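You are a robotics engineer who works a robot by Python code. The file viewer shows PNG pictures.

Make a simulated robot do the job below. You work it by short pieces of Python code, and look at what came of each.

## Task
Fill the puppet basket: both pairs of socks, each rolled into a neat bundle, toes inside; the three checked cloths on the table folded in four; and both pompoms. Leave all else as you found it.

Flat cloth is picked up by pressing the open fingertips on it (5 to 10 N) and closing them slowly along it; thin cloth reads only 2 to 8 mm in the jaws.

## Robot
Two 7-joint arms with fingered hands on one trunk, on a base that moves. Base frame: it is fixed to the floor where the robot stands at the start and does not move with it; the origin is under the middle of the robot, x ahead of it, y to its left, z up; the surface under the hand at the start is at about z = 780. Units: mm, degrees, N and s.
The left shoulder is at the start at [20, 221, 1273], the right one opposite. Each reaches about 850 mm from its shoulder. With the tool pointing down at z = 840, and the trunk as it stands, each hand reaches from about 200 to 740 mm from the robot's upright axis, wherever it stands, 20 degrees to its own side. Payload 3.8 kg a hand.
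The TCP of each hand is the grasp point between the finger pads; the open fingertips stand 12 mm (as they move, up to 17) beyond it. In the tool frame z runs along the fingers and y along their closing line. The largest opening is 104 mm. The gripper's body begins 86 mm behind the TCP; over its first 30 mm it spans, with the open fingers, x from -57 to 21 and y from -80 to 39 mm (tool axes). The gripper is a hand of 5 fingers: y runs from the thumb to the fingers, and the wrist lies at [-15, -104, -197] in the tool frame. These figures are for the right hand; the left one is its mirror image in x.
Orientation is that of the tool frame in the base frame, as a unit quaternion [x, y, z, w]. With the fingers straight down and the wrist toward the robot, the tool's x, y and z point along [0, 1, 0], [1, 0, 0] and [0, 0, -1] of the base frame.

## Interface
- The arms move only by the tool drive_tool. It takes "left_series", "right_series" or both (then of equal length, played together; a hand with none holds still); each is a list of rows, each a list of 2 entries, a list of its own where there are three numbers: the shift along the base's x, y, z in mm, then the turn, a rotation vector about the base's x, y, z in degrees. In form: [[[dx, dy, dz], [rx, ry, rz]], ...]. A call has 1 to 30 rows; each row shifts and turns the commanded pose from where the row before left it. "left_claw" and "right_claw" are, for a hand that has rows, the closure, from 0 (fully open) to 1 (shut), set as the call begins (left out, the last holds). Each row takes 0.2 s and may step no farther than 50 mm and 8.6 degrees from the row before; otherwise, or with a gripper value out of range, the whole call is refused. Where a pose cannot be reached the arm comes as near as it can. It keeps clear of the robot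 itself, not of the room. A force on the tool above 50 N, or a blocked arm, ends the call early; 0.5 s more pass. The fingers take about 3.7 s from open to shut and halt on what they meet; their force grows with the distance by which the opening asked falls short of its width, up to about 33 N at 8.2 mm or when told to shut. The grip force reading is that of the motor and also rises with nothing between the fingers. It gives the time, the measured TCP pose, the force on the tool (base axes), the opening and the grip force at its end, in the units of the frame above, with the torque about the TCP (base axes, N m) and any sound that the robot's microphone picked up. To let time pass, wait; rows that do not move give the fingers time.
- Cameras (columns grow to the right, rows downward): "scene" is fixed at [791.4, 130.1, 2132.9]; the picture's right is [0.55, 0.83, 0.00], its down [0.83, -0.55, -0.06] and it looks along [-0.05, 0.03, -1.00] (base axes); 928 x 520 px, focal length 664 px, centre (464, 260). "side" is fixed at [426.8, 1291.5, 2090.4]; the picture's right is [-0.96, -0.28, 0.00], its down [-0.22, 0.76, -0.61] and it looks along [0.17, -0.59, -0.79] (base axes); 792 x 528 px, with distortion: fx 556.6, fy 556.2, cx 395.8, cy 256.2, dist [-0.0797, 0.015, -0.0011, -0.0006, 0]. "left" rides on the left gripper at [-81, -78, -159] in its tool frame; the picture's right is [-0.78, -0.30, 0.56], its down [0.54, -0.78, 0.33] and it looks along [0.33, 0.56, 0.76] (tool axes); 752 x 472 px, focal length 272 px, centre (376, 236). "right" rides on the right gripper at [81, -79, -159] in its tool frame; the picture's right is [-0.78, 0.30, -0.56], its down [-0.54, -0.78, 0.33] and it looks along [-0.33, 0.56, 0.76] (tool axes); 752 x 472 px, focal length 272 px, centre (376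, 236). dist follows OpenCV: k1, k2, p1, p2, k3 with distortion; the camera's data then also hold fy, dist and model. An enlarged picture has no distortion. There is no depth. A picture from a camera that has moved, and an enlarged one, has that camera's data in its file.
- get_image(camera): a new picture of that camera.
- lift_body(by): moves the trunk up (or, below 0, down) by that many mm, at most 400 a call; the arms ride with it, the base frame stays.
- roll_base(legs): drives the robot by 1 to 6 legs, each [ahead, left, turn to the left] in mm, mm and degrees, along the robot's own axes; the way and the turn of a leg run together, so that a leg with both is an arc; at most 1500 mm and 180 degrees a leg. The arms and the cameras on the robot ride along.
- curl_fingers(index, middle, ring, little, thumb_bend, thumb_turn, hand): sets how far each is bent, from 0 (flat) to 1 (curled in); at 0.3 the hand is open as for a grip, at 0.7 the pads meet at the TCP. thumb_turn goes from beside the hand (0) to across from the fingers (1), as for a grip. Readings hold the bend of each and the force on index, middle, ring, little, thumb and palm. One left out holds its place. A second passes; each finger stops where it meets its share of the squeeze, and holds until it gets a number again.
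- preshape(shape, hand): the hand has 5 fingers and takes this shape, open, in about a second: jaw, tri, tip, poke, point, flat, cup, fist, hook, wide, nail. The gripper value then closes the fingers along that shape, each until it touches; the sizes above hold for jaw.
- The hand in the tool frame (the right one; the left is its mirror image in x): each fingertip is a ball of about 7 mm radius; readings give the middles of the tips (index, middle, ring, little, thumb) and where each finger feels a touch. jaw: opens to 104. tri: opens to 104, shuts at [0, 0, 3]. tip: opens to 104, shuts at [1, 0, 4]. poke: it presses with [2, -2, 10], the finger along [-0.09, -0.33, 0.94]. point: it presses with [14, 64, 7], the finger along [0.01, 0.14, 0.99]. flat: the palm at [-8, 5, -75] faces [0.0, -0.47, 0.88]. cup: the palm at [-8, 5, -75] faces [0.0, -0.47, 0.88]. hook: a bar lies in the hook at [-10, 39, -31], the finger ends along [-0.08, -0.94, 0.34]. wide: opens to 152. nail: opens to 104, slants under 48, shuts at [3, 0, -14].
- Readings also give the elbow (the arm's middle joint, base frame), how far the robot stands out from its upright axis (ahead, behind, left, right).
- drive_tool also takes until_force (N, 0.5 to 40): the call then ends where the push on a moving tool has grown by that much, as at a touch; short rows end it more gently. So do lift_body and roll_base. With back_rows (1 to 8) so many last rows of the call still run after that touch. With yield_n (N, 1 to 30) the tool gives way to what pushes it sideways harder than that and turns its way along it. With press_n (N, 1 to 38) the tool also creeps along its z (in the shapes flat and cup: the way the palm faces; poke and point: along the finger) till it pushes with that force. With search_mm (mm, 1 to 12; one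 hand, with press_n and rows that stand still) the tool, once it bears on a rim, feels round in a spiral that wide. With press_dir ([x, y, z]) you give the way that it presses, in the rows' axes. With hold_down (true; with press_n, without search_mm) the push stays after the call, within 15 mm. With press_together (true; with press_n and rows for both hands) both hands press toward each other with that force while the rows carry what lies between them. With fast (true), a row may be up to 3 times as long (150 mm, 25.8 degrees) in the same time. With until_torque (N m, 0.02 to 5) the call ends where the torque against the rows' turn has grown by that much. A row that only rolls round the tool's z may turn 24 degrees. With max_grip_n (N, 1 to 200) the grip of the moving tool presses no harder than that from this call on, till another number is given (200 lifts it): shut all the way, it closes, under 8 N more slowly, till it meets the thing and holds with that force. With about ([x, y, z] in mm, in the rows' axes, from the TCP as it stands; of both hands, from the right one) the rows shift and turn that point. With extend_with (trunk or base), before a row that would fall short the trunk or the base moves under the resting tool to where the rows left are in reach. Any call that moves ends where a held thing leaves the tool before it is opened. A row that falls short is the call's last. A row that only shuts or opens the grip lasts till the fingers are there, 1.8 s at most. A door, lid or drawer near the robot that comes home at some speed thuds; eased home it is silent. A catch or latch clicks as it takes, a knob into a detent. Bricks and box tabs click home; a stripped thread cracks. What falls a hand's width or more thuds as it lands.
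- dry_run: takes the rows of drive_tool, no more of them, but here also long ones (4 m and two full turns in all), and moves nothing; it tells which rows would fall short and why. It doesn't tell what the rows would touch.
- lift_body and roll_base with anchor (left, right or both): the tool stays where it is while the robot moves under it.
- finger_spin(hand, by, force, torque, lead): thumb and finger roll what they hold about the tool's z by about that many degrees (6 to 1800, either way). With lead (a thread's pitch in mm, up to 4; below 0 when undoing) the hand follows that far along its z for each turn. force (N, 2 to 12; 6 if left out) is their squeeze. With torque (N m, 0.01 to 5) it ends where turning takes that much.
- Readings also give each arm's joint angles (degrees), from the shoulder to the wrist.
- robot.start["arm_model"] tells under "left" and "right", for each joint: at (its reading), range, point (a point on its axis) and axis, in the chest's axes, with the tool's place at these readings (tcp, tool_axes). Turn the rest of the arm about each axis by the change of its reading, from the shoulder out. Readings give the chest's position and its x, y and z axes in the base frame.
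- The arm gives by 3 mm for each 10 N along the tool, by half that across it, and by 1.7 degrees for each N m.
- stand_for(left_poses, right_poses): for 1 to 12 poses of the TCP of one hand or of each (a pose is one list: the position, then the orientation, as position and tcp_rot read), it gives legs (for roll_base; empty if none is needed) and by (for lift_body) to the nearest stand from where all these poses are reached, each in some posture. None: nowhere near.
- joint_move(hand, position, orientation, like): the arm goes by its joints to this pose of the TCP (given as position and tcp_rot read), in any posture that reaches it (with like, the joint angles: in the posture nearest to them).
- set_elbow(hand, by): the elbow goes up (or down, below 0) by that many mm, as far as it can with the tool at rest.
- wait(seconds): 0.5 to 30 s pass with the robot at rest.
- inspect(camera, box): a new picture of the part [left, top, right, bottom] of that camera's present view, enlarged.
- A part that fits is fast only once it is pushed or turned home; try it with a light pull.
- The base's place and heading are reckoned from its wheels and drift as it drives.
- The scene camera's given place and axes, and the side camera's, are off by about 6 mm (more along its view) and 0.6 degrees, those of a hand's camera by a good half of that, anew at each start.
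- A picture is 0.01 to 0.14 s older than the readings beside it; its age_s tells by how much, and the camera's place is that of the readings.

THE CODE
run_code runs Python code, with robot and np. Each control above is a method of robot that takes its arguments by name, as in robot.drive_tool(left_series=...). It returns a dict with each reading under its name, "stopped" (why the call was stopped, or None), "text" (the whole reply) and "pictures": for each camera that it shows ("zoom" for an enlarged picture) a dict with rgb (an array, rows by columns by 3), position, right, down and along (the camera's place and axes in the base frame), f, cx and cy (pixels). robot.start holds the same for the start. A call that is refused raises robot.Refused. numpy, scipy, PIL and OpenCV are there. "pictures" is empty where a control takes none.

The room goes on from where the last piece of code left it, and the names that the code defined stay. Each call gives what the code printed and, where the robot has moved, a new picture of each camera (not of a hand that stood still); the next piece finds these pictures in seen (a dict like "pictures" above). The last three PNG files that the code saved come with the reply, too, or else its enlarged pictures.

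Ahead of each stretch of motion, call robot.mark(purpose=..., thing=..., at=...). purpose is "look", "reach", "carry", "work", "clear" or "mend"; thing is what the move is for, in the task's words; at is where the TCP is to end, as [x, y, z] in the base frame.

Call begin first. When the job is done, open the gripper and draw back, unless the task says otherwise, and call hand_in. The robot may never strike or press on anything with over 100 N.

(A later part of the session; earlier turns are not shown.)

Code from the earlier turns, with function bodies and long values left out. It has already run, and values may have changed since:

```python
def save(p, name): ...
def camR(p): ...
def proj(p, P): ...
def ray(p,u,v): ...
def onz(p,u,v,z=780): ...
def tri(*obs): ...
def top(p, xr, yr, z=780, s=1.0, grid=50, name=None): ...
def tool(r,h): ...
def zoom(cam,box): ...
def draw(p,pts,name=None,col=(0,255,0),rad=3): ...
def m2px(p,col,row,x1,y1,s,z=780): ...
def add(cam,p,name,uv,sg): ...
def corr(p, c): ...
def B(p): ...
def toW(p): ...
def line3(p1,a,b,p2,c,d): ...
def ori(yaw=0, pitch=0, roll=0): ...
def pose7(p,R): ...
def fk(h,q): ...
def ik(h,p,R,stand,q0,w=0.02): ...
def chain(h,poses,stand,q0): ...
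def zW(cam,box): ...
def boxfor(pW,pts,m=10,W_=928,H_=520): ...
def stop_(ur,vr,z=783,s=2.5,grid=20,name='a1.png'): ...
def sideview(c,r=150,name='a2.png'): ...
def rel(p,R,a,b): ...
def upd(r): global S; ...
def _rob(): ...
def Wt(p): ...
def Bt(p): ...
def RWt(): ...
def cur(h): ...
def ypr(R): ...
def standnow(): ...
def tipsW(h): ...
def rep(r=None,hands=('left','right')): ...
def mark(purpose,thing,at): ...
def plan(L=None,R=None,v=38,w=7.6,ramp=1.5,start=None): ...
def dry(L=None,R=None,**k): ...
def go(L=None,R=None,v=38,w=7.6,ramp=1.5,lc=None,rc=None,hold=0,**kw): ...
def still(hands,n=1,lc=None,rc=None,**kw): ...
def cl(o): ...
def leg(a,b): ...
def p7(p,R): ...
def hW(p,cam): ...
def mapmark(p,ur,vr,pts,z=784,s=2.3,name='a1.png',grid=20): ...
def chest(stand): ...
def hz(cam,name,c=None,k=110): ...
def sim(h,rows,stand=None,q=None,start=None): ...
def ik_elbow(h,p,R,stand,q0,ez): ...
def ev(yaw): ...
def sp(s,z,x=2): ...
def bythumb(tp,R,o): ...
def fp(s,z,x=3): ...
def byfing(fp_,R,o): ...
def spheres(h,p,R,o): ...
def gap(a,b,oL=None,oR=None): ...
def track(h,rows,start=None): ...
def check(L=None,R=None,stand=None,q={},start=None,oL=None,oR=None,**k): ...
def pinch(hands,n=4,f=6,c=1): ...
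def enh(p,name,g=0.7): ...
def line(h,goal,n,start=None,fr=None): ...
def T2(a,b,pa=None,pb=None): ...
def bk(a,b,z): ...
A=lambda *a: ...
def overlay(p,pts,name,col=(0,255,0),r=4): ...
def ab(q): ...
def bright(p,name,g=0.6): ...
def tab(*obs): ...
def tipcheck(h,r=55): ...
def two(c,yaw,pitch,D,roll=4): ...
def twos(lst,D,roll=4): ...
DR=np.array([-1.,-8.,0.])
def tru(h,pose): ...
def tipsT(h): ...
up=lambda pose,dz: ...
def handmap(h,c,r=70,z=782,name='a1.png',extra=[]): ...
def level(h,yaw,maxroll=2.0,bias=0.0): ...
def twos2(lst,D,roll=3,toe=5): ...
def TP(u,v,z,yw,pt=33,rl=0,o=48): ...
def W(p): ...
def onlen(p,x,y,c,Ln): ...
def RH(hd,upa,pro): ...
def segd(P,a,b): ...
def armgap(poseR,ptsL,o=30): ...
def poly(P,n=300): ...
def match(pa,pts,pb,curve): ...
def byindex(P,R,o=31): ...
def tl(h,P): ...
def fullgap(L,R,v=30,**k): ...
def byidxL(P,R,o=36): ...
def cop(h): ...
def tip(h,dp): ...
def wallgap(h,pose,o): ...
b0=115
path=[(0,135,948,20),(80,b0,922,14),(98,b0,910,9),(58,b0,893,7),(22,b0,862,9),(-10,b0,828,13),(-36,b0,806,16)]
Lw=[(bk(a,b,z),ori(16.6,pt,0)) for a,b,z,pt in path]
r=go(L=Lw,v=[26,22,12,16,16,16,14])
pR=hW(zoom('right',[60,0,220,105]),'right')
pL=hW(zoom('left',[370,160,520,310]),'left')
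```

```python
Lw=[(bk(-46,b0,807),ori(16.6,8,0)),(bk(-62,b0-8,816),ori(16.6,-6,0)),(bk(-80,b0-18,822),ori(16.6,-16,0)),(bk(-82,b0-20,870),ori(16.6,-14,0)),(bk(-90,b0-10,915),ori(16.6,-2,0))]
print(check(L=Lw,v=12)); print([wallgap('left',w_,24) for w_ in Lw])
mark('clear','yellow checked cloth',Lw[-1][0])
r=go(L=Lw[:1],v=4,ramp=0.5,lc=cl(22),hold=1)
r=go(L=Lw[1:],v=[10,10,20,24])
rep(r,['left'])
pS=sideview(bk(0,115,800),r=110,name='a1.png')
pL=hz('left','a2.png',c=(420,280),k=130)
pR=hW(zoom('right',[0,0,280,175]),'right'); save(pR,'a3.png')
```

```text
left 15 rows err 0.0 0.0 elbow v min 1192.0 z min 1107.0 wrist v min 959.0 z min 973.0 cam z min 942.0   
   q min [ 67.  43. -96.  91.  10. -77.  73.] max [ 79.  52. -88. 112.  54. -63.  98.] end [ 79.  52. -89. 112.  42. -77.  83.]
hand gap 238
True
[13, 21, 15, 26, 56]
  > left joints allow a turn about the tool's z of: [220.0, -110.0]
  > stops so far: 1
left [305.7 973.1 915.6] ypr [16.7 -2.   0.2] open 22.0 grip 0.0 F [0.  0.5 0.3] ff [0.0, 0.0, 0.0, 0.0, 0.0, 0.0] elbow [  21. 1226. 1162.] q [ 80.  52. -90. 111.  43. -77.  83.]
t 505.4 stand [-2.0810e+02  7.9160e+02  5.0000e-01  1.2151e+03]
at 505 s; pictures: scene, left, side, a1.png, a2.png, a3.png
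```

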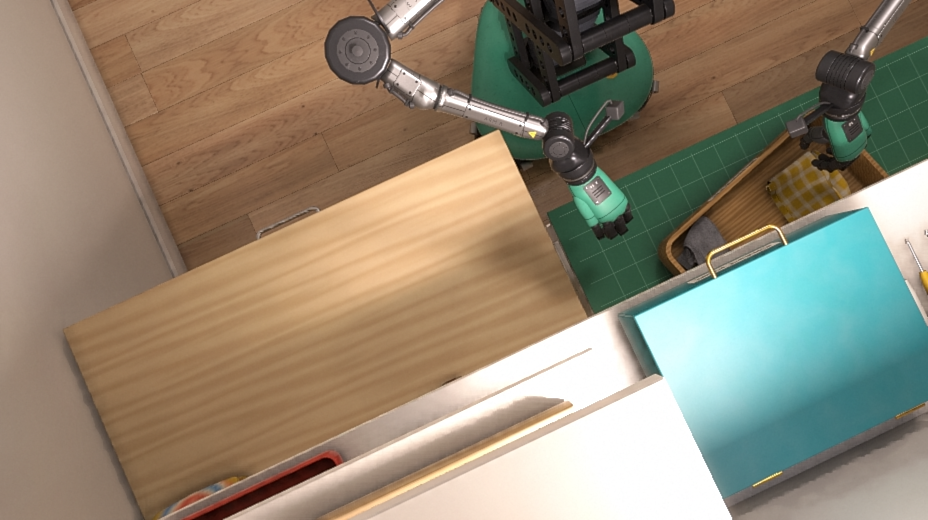

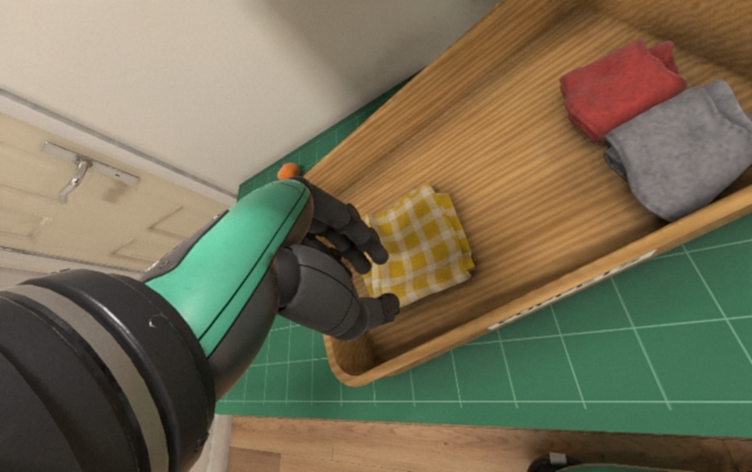

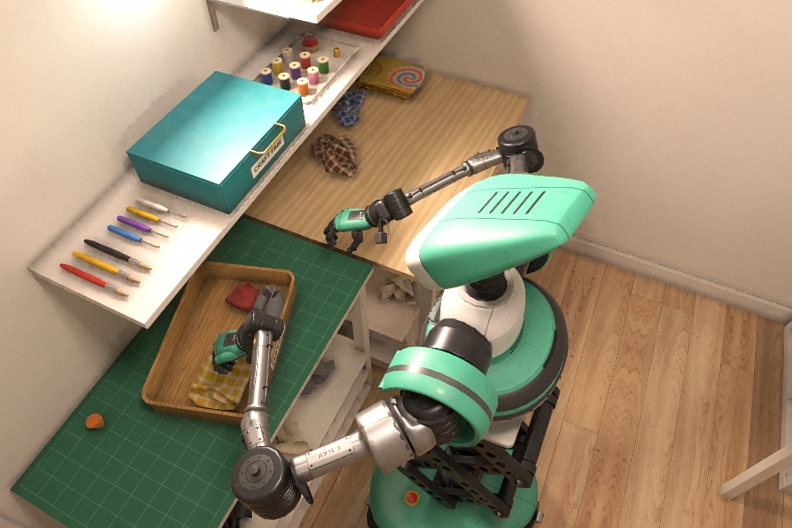

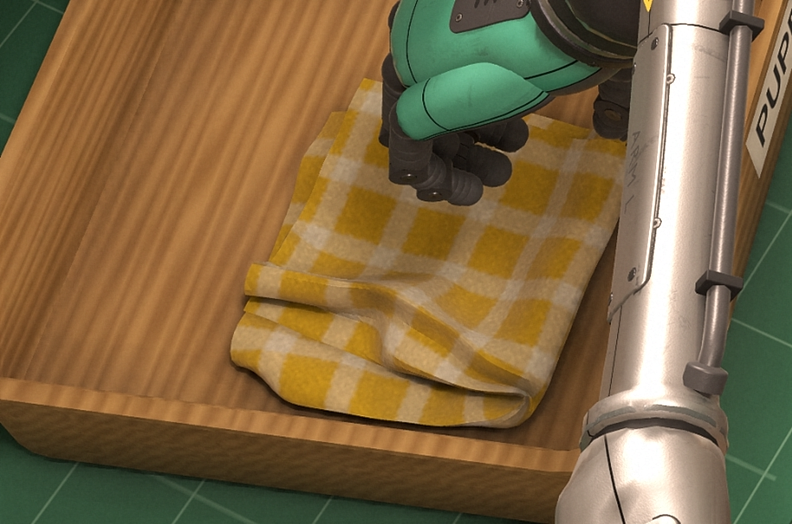

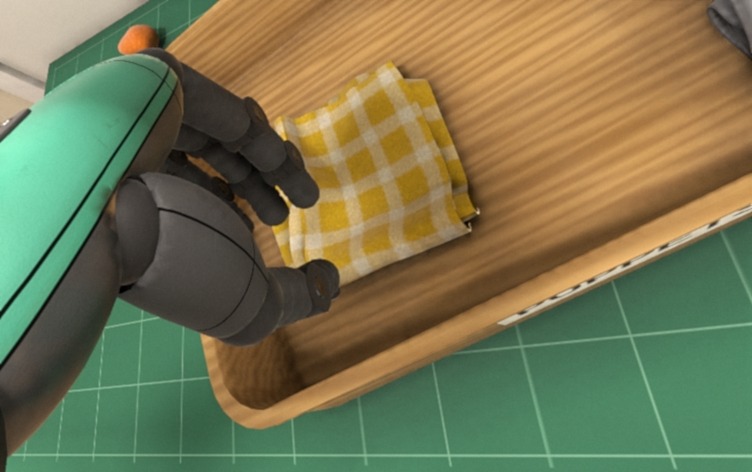

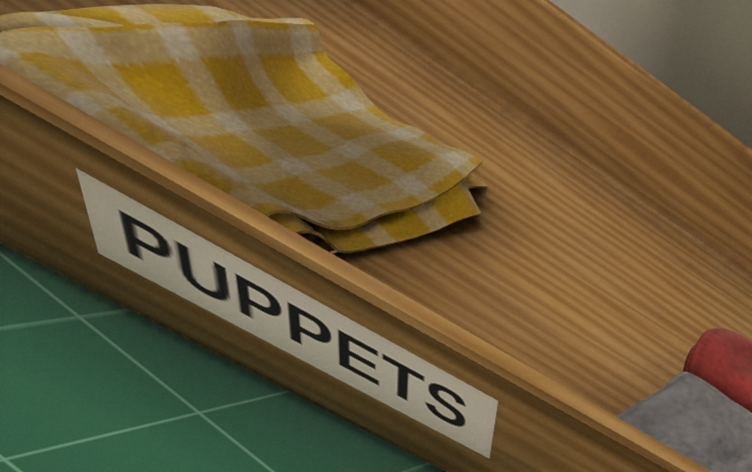

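```python
q1=tri((pS,247,264),(pR,312,20)); print('top far-left',q1,ab(q1[0]))
q2=tri((pS,363,79),(pR,482,163),(pL,391,63)); print('top far-right',q2,ab(q2[0]))
q3=tri((pS,380,285),(pR,200,6)); print('hump',q3,ab(q3[0]))
for nm,xy,z_ in (('bottom far-left',(232,350),797),('near-left',(530,415),800),('near-right',(628,145),800),('bottom far-right',(330,113),792)): print(nm,np.round(ab(onz(pS,*xy,z_))))
print('left cam near-right',np.round(ab(onz(pL,478,212,797))))
```

```text
top far-left (array([ 432.3, 1041.9,  818.2]), [4.0, 4.0]) [ 51. 135. 818.]
top far-right (array([441.9, 954.7, 811.4]), [5.6, 1.8, 5.2]) [ 35.  49. 811.]
hump (array([ 377.3, 1028.4,  825.7]), [1.9, 1.9]) [ -6. 138. 826.]
bottom far-left [ 57. 160. 797.]
near-left [-70. 171. 800.]
near-right [-74.  53. 800.]
bottom far-right [ 57.  52. 792.]
left cam near-right [-79.  55. 797.]
at 505 s; pictures: none, as the robot has not moved
```

```python
Lw=[(bk(-25,135,865),ori(16.6,0,0)),(bk(-2,140,835),ori(16.6,0,0)),(bk(-2,140,808),ori(16.6,0,0))]
print([wallgap('left',w_,50) for w_ in Lw])
mark('work','yellow checked cloth',Lw[-1][0])
r=go(L=Lw,v=[28,20,12],lc=cl(50))
r=still(['left'],3,press_n=5); rep(r,['left'])
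mark('clear','yellow checked cloth',bk(-90,70,935))
r=go(L=[(bk(-4,138,850),ori(16.6,0,0)),(bk(-95,75,940),ori(12,8,0))],v=[18,32])
pS=sideview(bk(0,115,800),r=110,name='a1.png')
pR=hW(zoom('right',[0,0,280,175]),'right'); save(pR,'a3.png')
```

```text
[20, 11, 10]
  > left joints allow a turn about the tool's z of: [40.0, -90.0]
  > stops so far: 1
left [ 379.9 1032.1  801.7] ypr [16.6  0.1 -0.1] open 47.5 grip 0.0 F [-0.3  0.4  0.9] ff [0.0, 0.0, 0.0, 0.1, 0.1, 0.0] elbow [  31. 1201. 1121.] q [ 72.  45. -93.  84.  36. -55.  78.]
t 508.5 stand [-2.0810e+02  7.9160e+02  5.0000e-01  1.2148e+03]
at 511 s; pictures: scene, left, side, a1.png, a3.png
```

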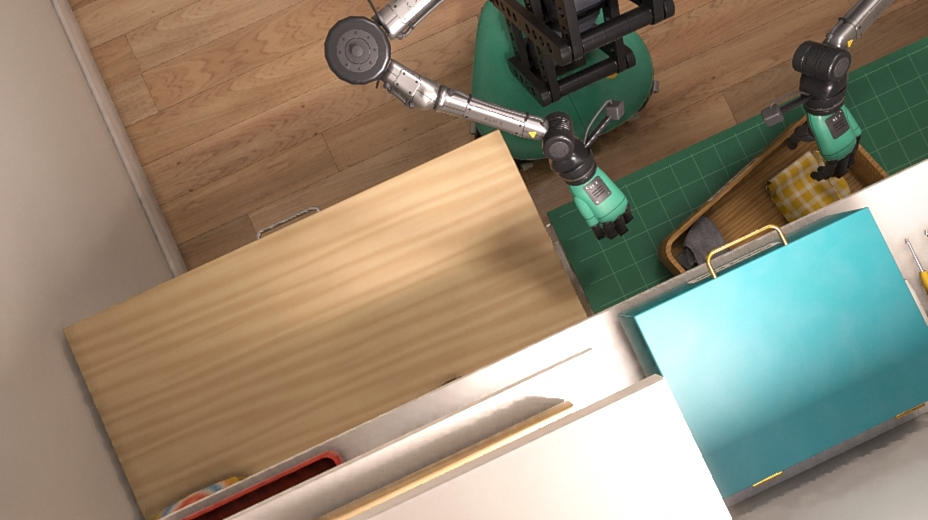

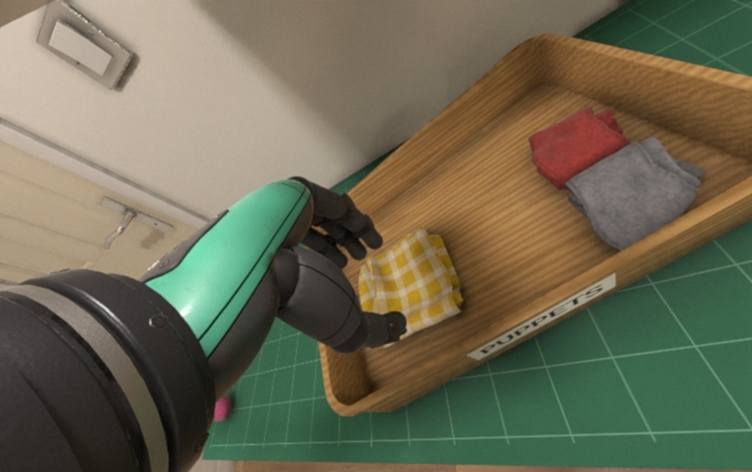

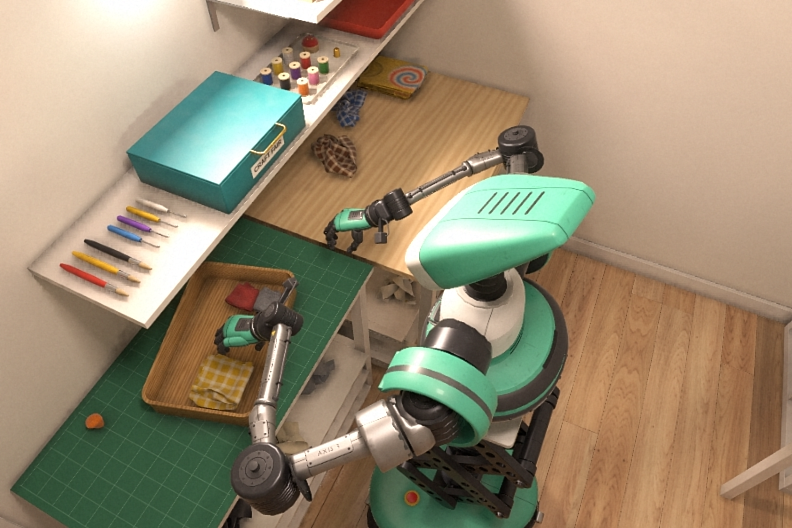

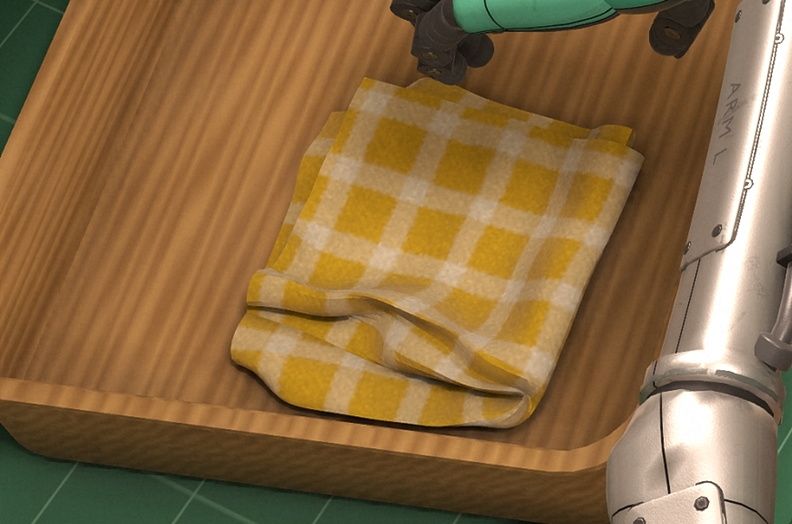

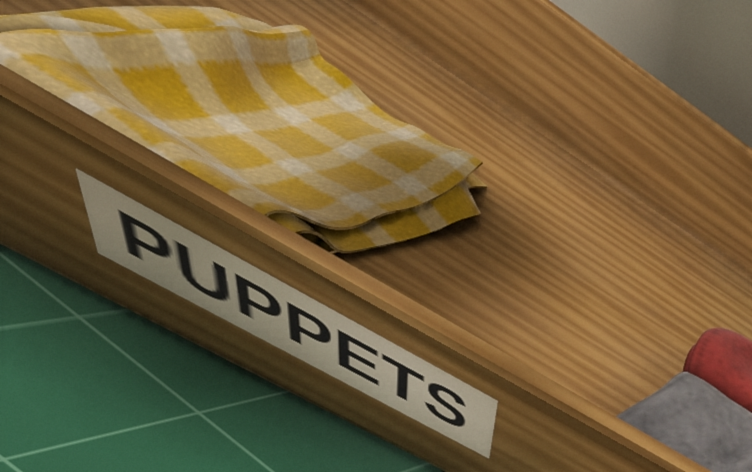

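```python
pS=sideview(A(515,110,790),r=115,name='a1.png')
pB=sideview(A(590,-135,790),r=125,name='a2.png')
top(pS,(380,680),(-30,260),z=785,s=3,grid=20,name='a3.png')
```

```text
at 511 s; pictures: a1.png, a2.png, a3.png
```

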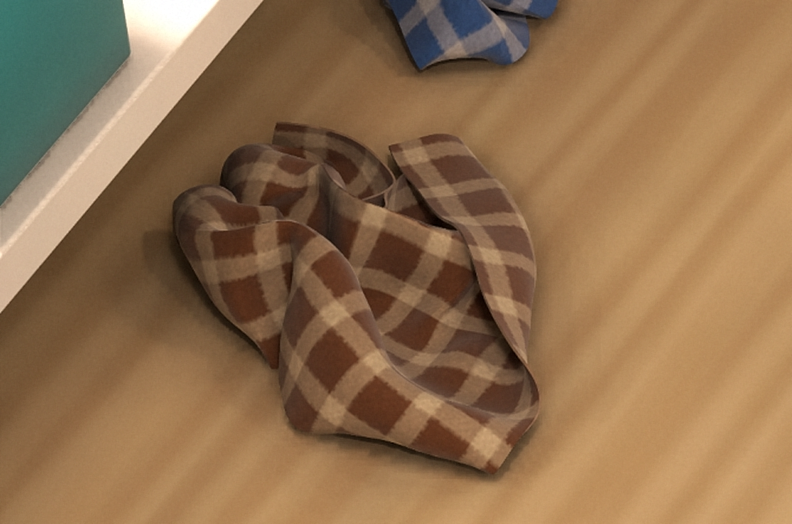

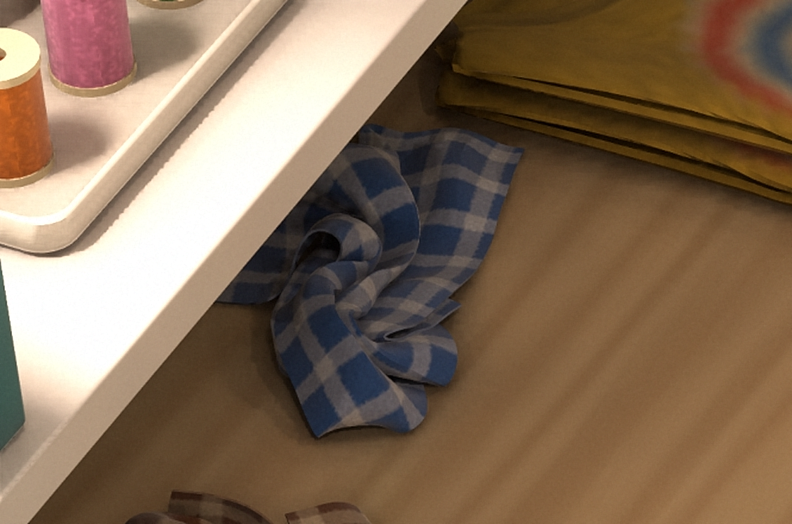

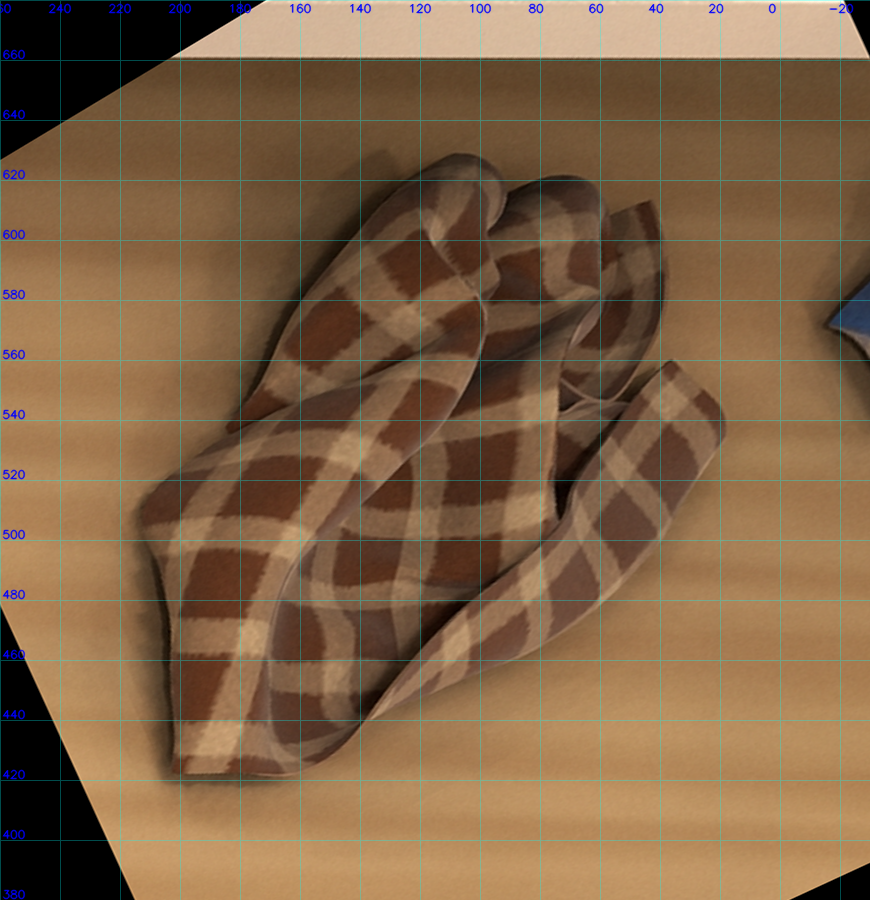

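```python
mark('reach','brown checked cloth',A(440,195,810))
st=standnow()
r=upd(robot.roll_base(legs=[leg(st[:3],(-297,640,0)),leg((-297,640,0),(-302,150,0))])); rep(r)
a_,b_=tipcheck('right')
print(tipsT('right').round(1))
```

```text
> stops so far: 1
left [218.2 296.9 940.1] ypr [11.7  8.   0.1] open 47.5 grip 0.1 F [-0.3 -0.2  0.3] ff [0.1, 0.0, 0.1, 0.0, 0.0, 0.0] elbow [ -64.  576. 1157.] q [ 80.  50. -89. 117.  31. -79.  86.]
right [159.8 -60.7 930.3] ypr [14.1 14.2  4.2] open 30.4 grip 0.0 F [-0.4  0.2 -0.5] ff [0.1, 0.0, 0.1, 0.0, 0.0, 0.1] elbow [-202. -354. 1169.] q [ 53.  81. -70. 130.  30. -40.  61.]
t 516.0 stand [-3.0020e+02  1.5050e+02  1.0000e-01  1.2137e+03]
[[176.  -52.5 931.5]
 [180.  -68.7 929.5]
 [184.7 -85.2 930.8]
 [186.8 -99.6 943.3]
 [134.2 -68.7 920. ]]
at 516 s; pictures: scene, right, left, side, a1.png, a2.png
```

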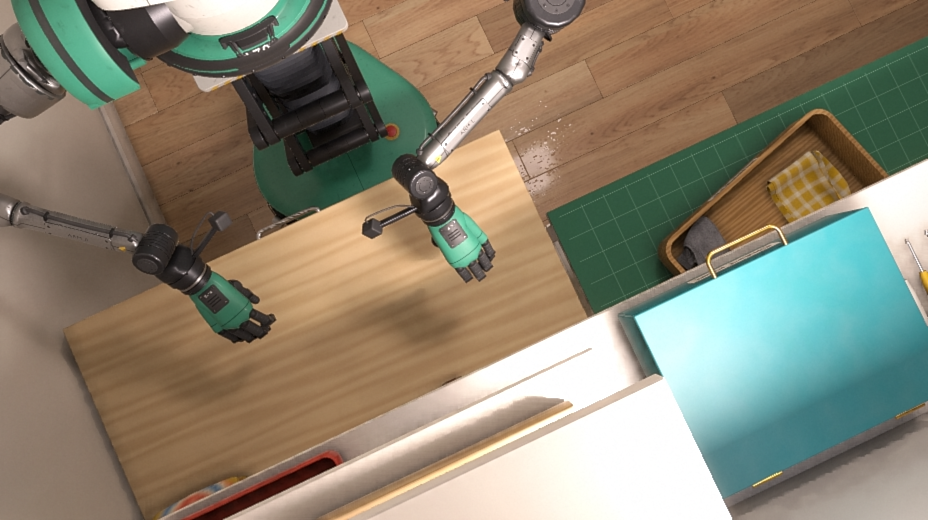

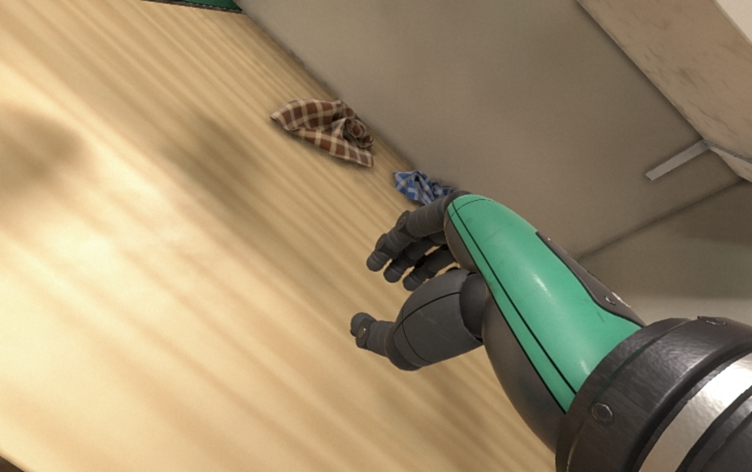

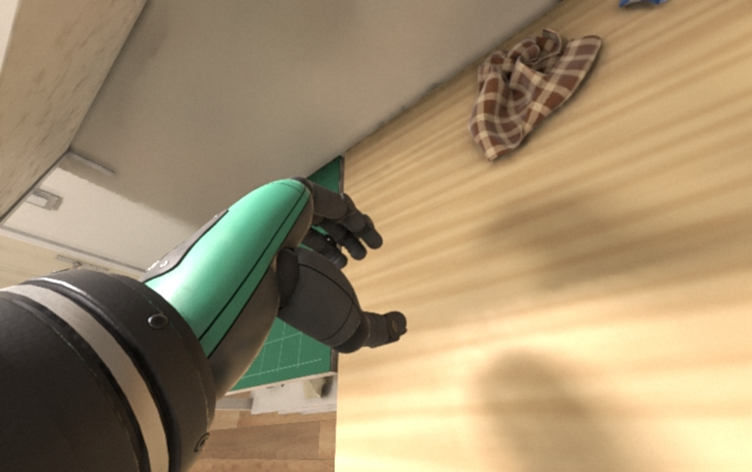

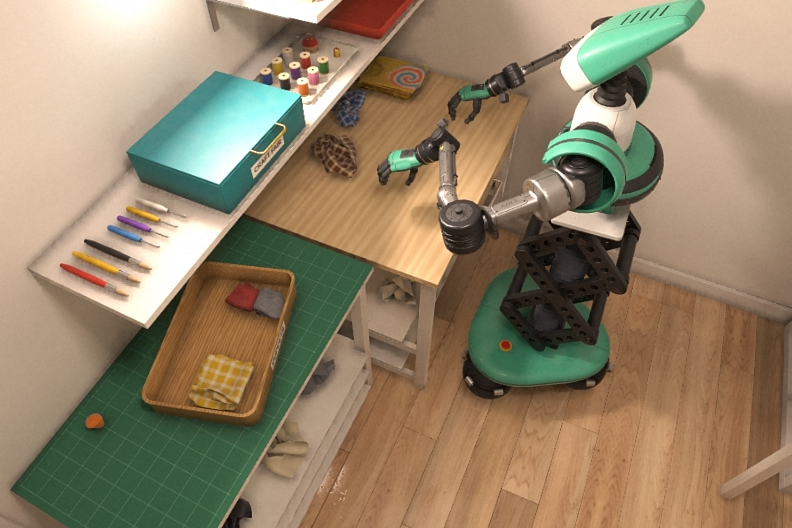

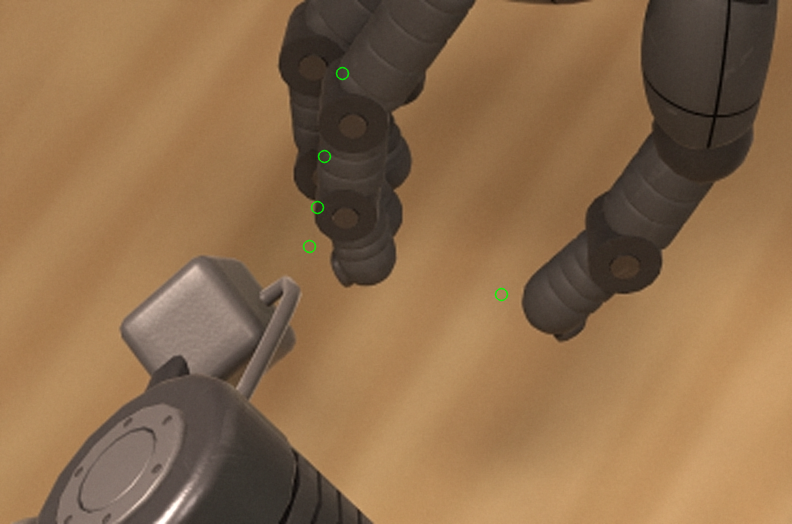

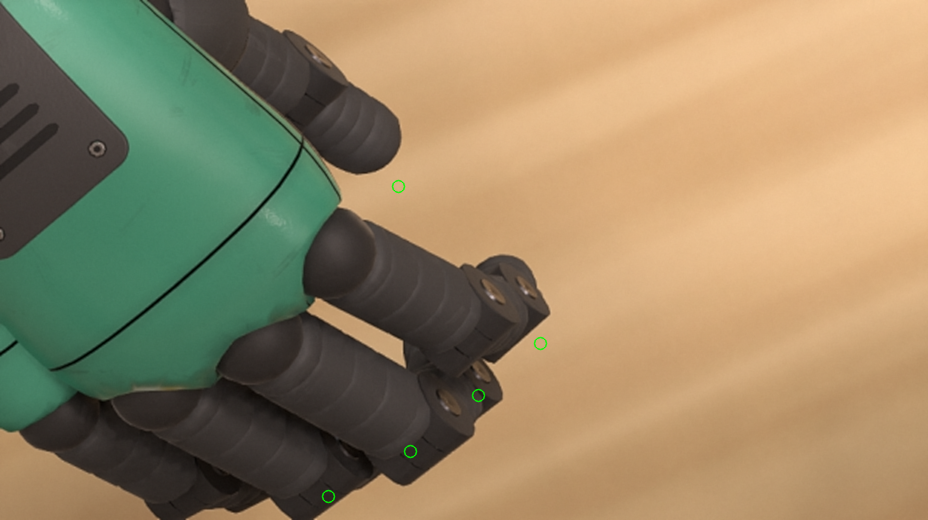

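```python
t_=tipsT('right')
th=tri((a_,554,302),(b_,367,140)); ix=tri((a_,366,256),(b_,505,288)); print(th,ix, (th[0]-t_[4]).round(1),(ix[0]-t_[0]).round(1))
d_=((th[0]-t_[4])+(ix[0]-t_[0]))/2
DR[0]+=round(d_[0]); DR[1]+=round(d_[1]); print(DR)
pL=hW(zoom('left',[440,10,660,170]),'left'); save(pL,'a1.png')
pR=hW(zoom('right',[255,80,395,180]),'right'); save(pR,'a2.png')
```

```text
(array([126.8, -67.7, 921.3]), [0.4, 0.4]) (array([167.1, -51.3, 932.8]), [0.0, 0.0]) [-7.4  1.   1.3] [-8.9  1.2  1.3]
[-9. -7.  0.]
at 516 s; pictures: a1.png, a2.png
```

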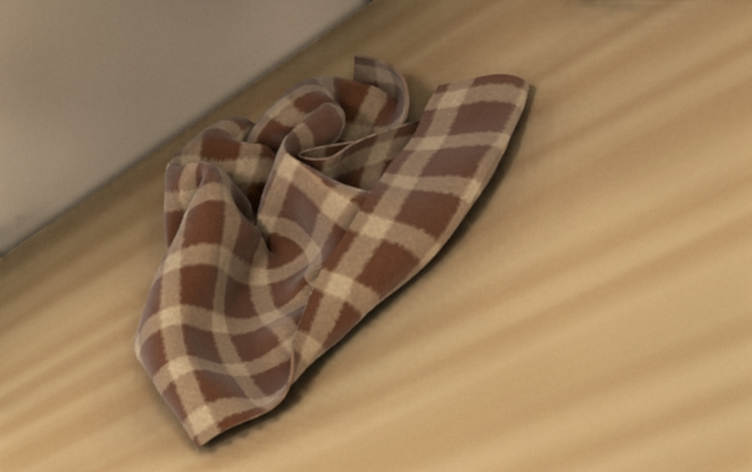

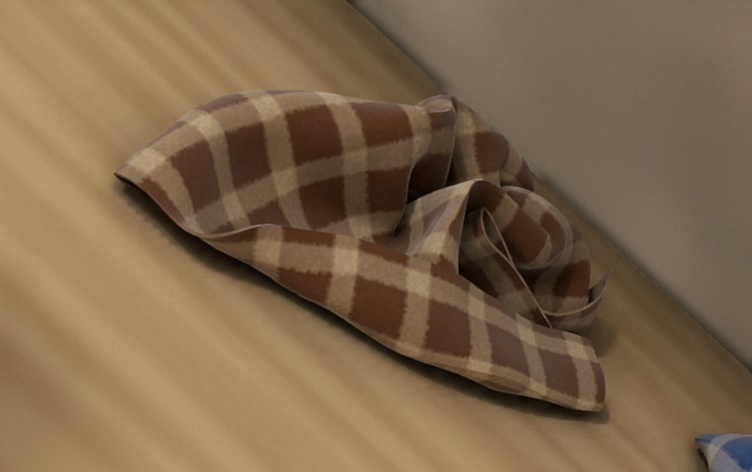

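```python
K1=tri((pL,202,445),(pR,115,175),(pS,492,473)); K2=tri((pL,440,85),(pR,585,335),(pS,389,147)); print(K1,K2)
Rk=ori(-25,35,0)
tp=A(K1[0][0]+14,K1[0][1]-13,795)
Lw=[(A(350,240,870),ori(-15,26,0)),bythumb(tp+A(-6,2,22),Rk,26),bythumb(tp,Rk,26)]
dr=[bythumb(A(u_,v_,786),ori(y_,35,0),26) for u_,v_,y_ in [(380,170,-25),(290,165,-25),(200,220,-25),(130,300,-25)]]
print(check(L=Lw+dr,oL=26))
```

```text
(array([420.1, 204.7, 785. ]), [3.3, 0.6, 2.9]) (array([548.2,  53.7, 798.1]), [4.0, 1.5, 2.9])
left 19 rows err 5.7 0.7 elbow v min 329.0 z min 957.0 wrist v min 257.0 z min 902.0 cam z min 885.0   
   q min [ -8.  -4. -93.  11. -26. -76.  52.] max [ 79.  49. -28. 116.  29.  12.  85.] end [ -8.  44. -28. 113. -26. -13.  60.]
hand gap 174
True
at 516 s; pictures: none, as the robot has not moved
```

```python
st=list(standnow()); st[3]-=70
print(check(L=Lw+dr,oL=26,stand=st,start={'left':up(cur('left'),-70),'right':up(cur('right'),-70)}))
mark('reach','brown checked cloth',Lw[-1][0])
r=upd(robot.lift_body(by=-70)); rep(r)
Lw[0]=(A(350,240,850),ori(-15,26,0))
r=go(L=Lw,v=[34,26,12],lc=cl(26)); rep(r,['left']); print(tipsW('left').round(1))
a_=handmap('left',tp,r=60,z=783,name='a1.png'); hz('left','a2.png')
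```

```text
left 19 rows err 0.0 0.0 elbow v min 438.0 z min 965.0 wrist v min 257.0 z min 902.0 cam z min 885.0   
   q min [ 32.  18. -90.  54. -41. -79.  74.] max [ 81.  72. -69. 128.  29. -10. 100.] end [ 32.  72. -69. 128. -41. -33. 100.]
hand gap 167
True
  > stops so far: 1
left [210.1 298.4 871.7] ypr [11.8  7.9  0.1] open 47.5 grip 0.2 F [-0.6  0.   0. ] ff [0.0, 0.0, 0.0, 0.0, 0.1, 0.0] elbow [-96. 550. 966.] q [ 47.  42. -49. 122.  16. -91.  65.]
right [150.7 -59.1 861.6] ypr [14.1 14.3  4.1] open 30.4 grip 0.0 F [-0.2  0.4 -0.3] ff [0.0, 0.1, 0.1, 0.0, 0.1, 0.0] elbow [-211. -357. 1089.] q [ 28.  82. -41. 135.  30. -41.  59.]
t 517.5 stand [-3.0820e+02  1.5150e+02  1.0000e-01  1.1428e+03]
  > left joints allow a turn about the tool's z of: [10.0, -90.0]
  > stops so far: 1
left [448.2 185.6 808. ] ypr [-25.   35.2   0. ] open 25.1 grip 0.0 F [-0.9 -1.3 -1. ] ff [0.0, 0.0, 0.0, 0.0, 0.0, 0.0] elbow [-14. 429. 979.] q [ 63.  16. -63.  53.  20. -10.  35.]
t 520.4 stand [-3.0820e+02  1.5150e+02  1.0000e-01  1.1424e+03]
[[462.7 171.7 816.4]
 [470.2 188.  815.6]
 [475.4 203.8 819.6]
 [476.7 219.7 831.1]
 [433.9 192.2 793.9]]
at 520 s; pictures: scene, right, left, side, a1.png, a2.png
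```

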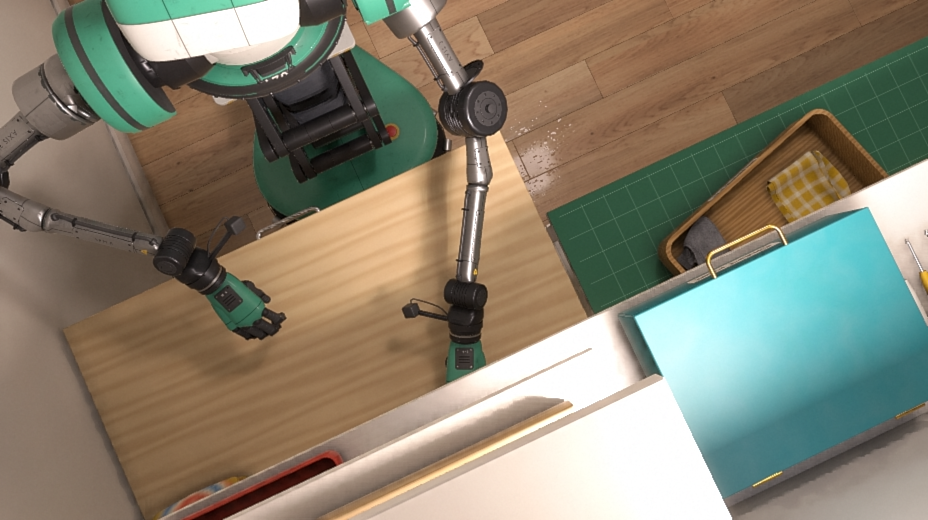

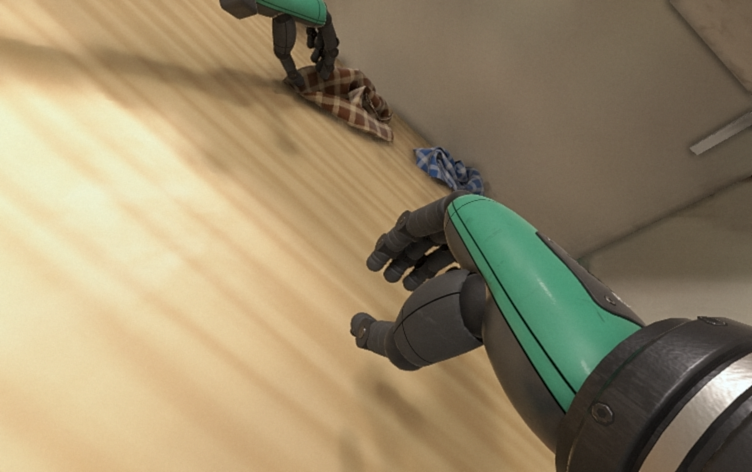

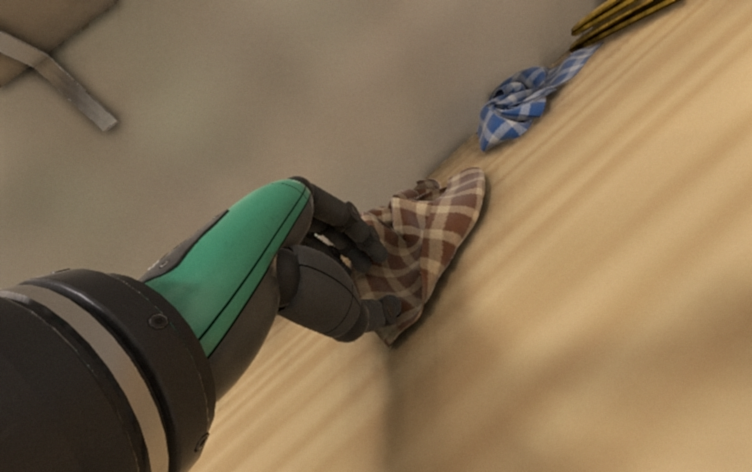

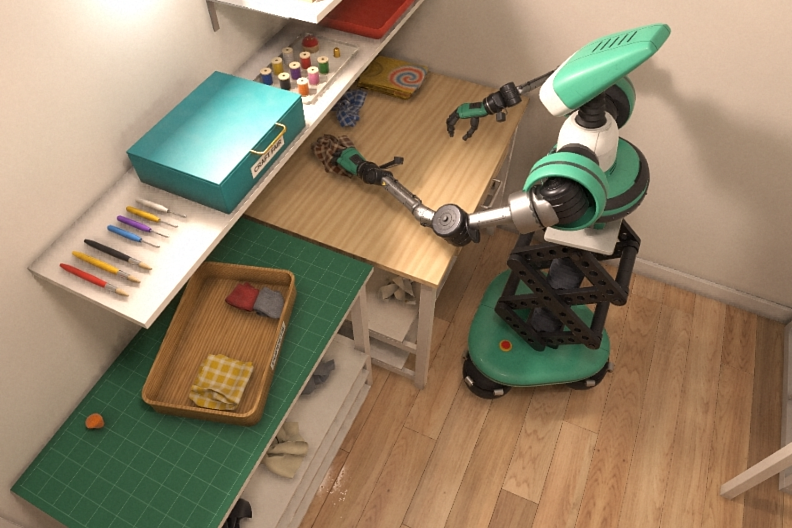

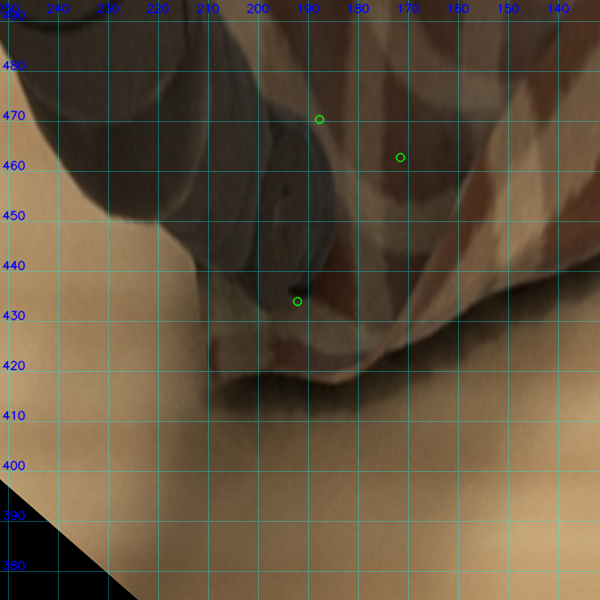

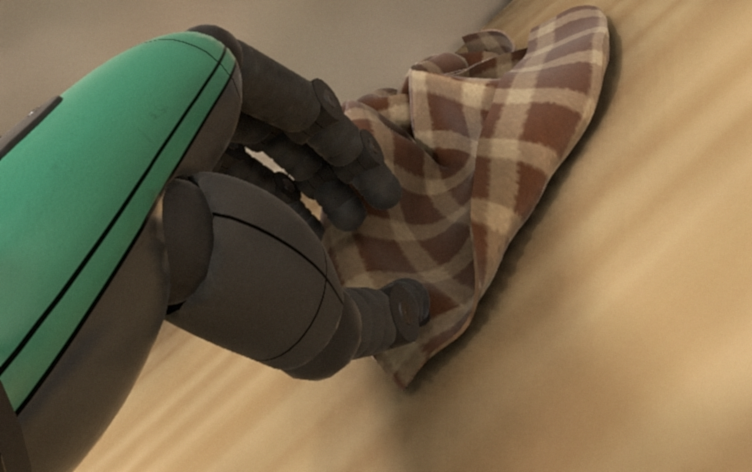

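```python
mark('work','brown checked cloth',A(135,285,800))
r=still(['left'],4,press_n=4,press_dir=[0,0,-1]); rep(r,['left'])
z0=tipsW('left')[4,2]; print(z0)
dr=[bythumb(A(u_,v_,z0),ori(y_,35,0),25) for u_,v_,y_ in [(370,168,-25),(280,162,-25),(190,215,-22),(120,290,-20)]]
print(check(L=dr,oL=26,v=24))
r=go(L=dr,v=24,press_n=4,press_dir=[0,0,-1]); rep(r,['left'])
pS=sideview(A(260,190,790),r=200,name='a1.png')
ps=stop_((60,430),(0,420),s=2.4,z=785,name='a3.png')
```

```text
> left joints allow a turn about the tool's z of: [40.0, -90.0]
  > stops so far: 1
left [447.5 185.4 800.8] ypr [-25.   35.2   0. ] open 25.8 grip 0.0 F [-1.1 -0.6  1.9] ff [0.1, 0.1, 0.0, 0.1, 0.0, 0.1] elbow [-14. 425. 977.] q [ 62.  16. -63.  52.  19.  -9.  35.]
t 521.8 stand [-3.0820e+02  1.5150e+02  1.0000e-01  1.1424e+03]
787.4655530960622
left 17 rows err 0.0 0.0 elbow v min 428.0 z min 887.0 wrist v min 253.0 z min 902.0 cam z min 885.0   
   q min [-11.  16. -60.  54. -22. -35.  35.] max [ 60.  48. -24. 131.  17. -11.  57.] end [-11.  48. -24. 131. -22. -29.  57.]
hand gap 164
True
  > left joints allow a turn about the tool's z of: [40.0, -50.0]
  > stops so far: 1
left [133.5 283.9 804.4] ypr [-20.   35.2  -0.1] open 24.7 grip 0.2 F [-0.  -2.6  5.2] ff [0.0, 0.0, 0.1, 0.0, 0.0, 0.0] elbow [-305.  572.  928.] q [-12.  45. -21. 132. -18. -28.  51.]
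t 525.7 stand [-3.0820e+02  1.5140e+02  1.0000e-01  1.1424e+03]
at 526 s; pictures: scene, left, side, a1.png, a3.png
```

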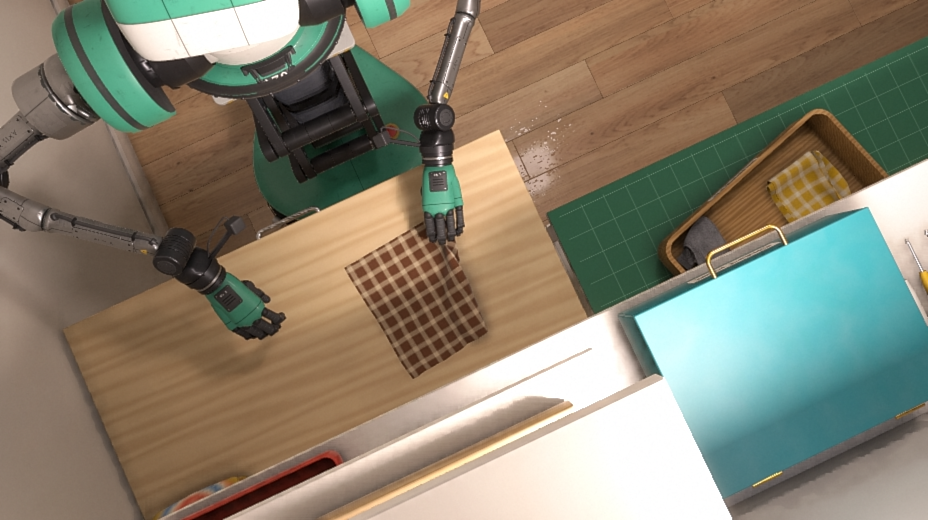

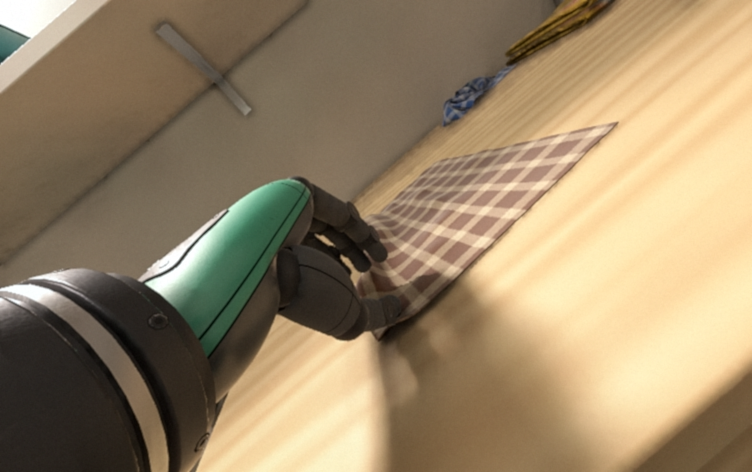

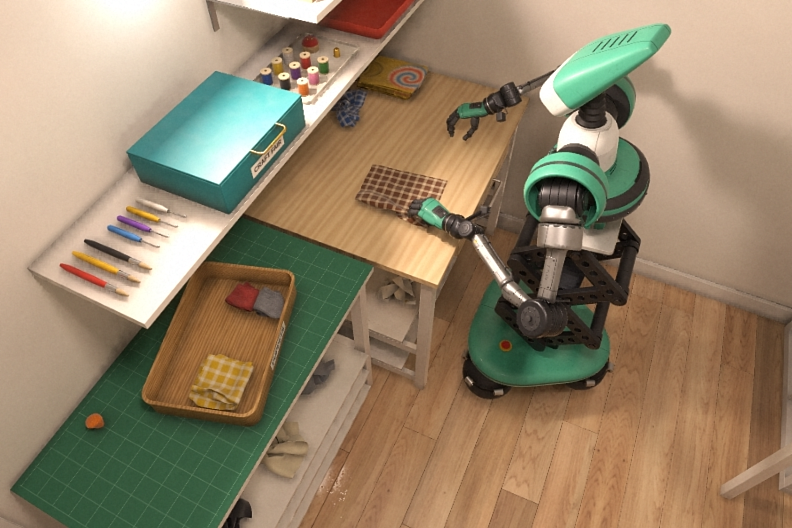

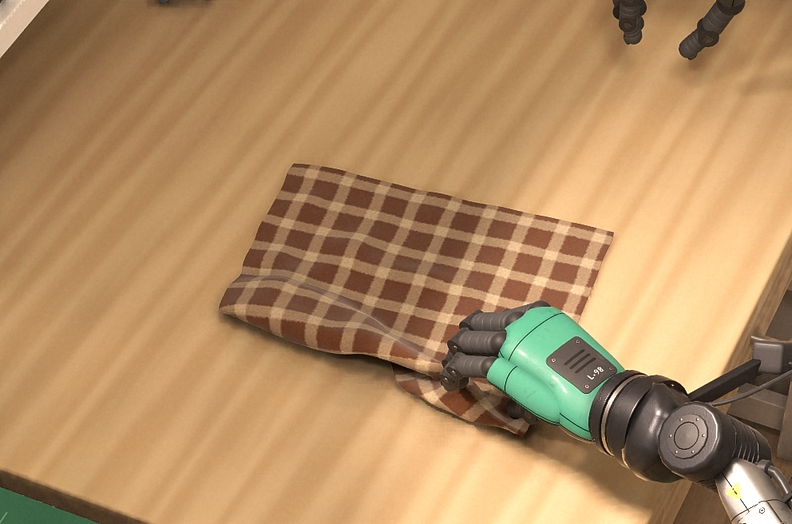

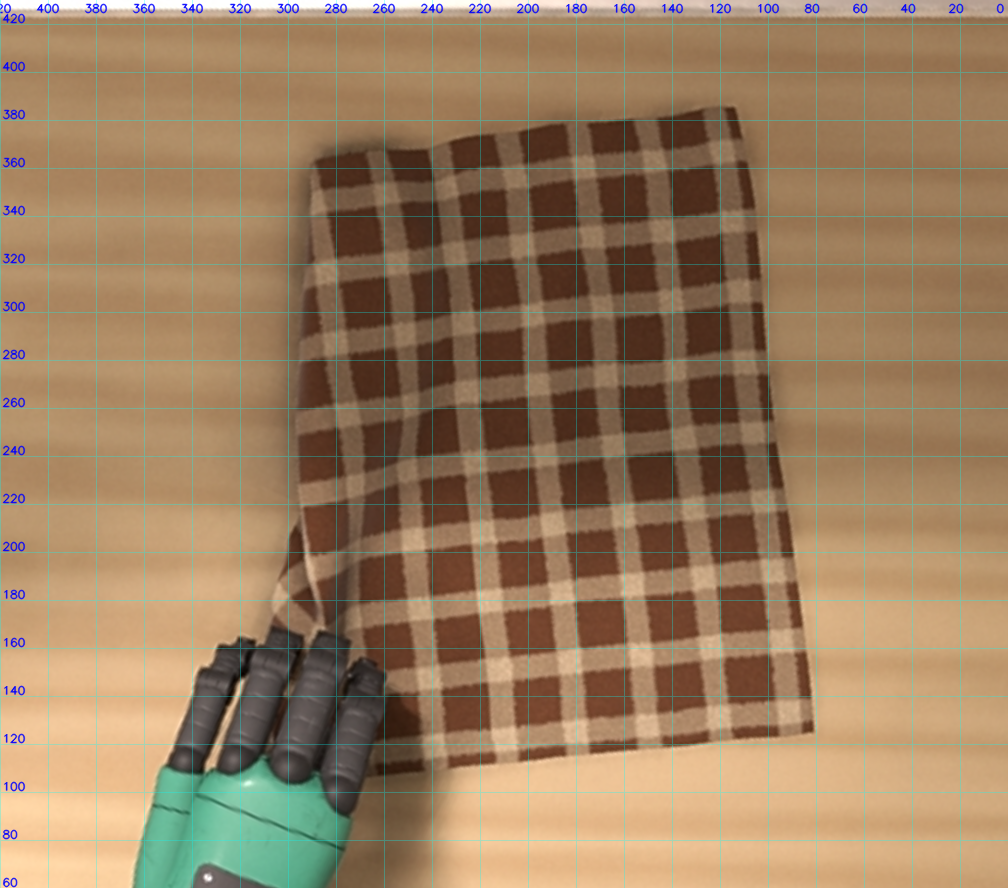

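```python
pL=hz('left','a1.png',c=(420,290),k=90)
pS=sideview(A(140,300,790),r=70,name='a2.png')
a_=handmap('left',A(130,290),r=70,z=783,name='a3.png')
print(tipsW('left').round(1))
```

```text
[[149.2 271.3 812.8]
 [155.2 288.2 812. ]
 [159.1 304.3 816. ]
 [158.9 320.4 827.4]
 [119.6 287.6 789. ]]
at 526 s; pictures: a1.png, a2.png, a3.png
```

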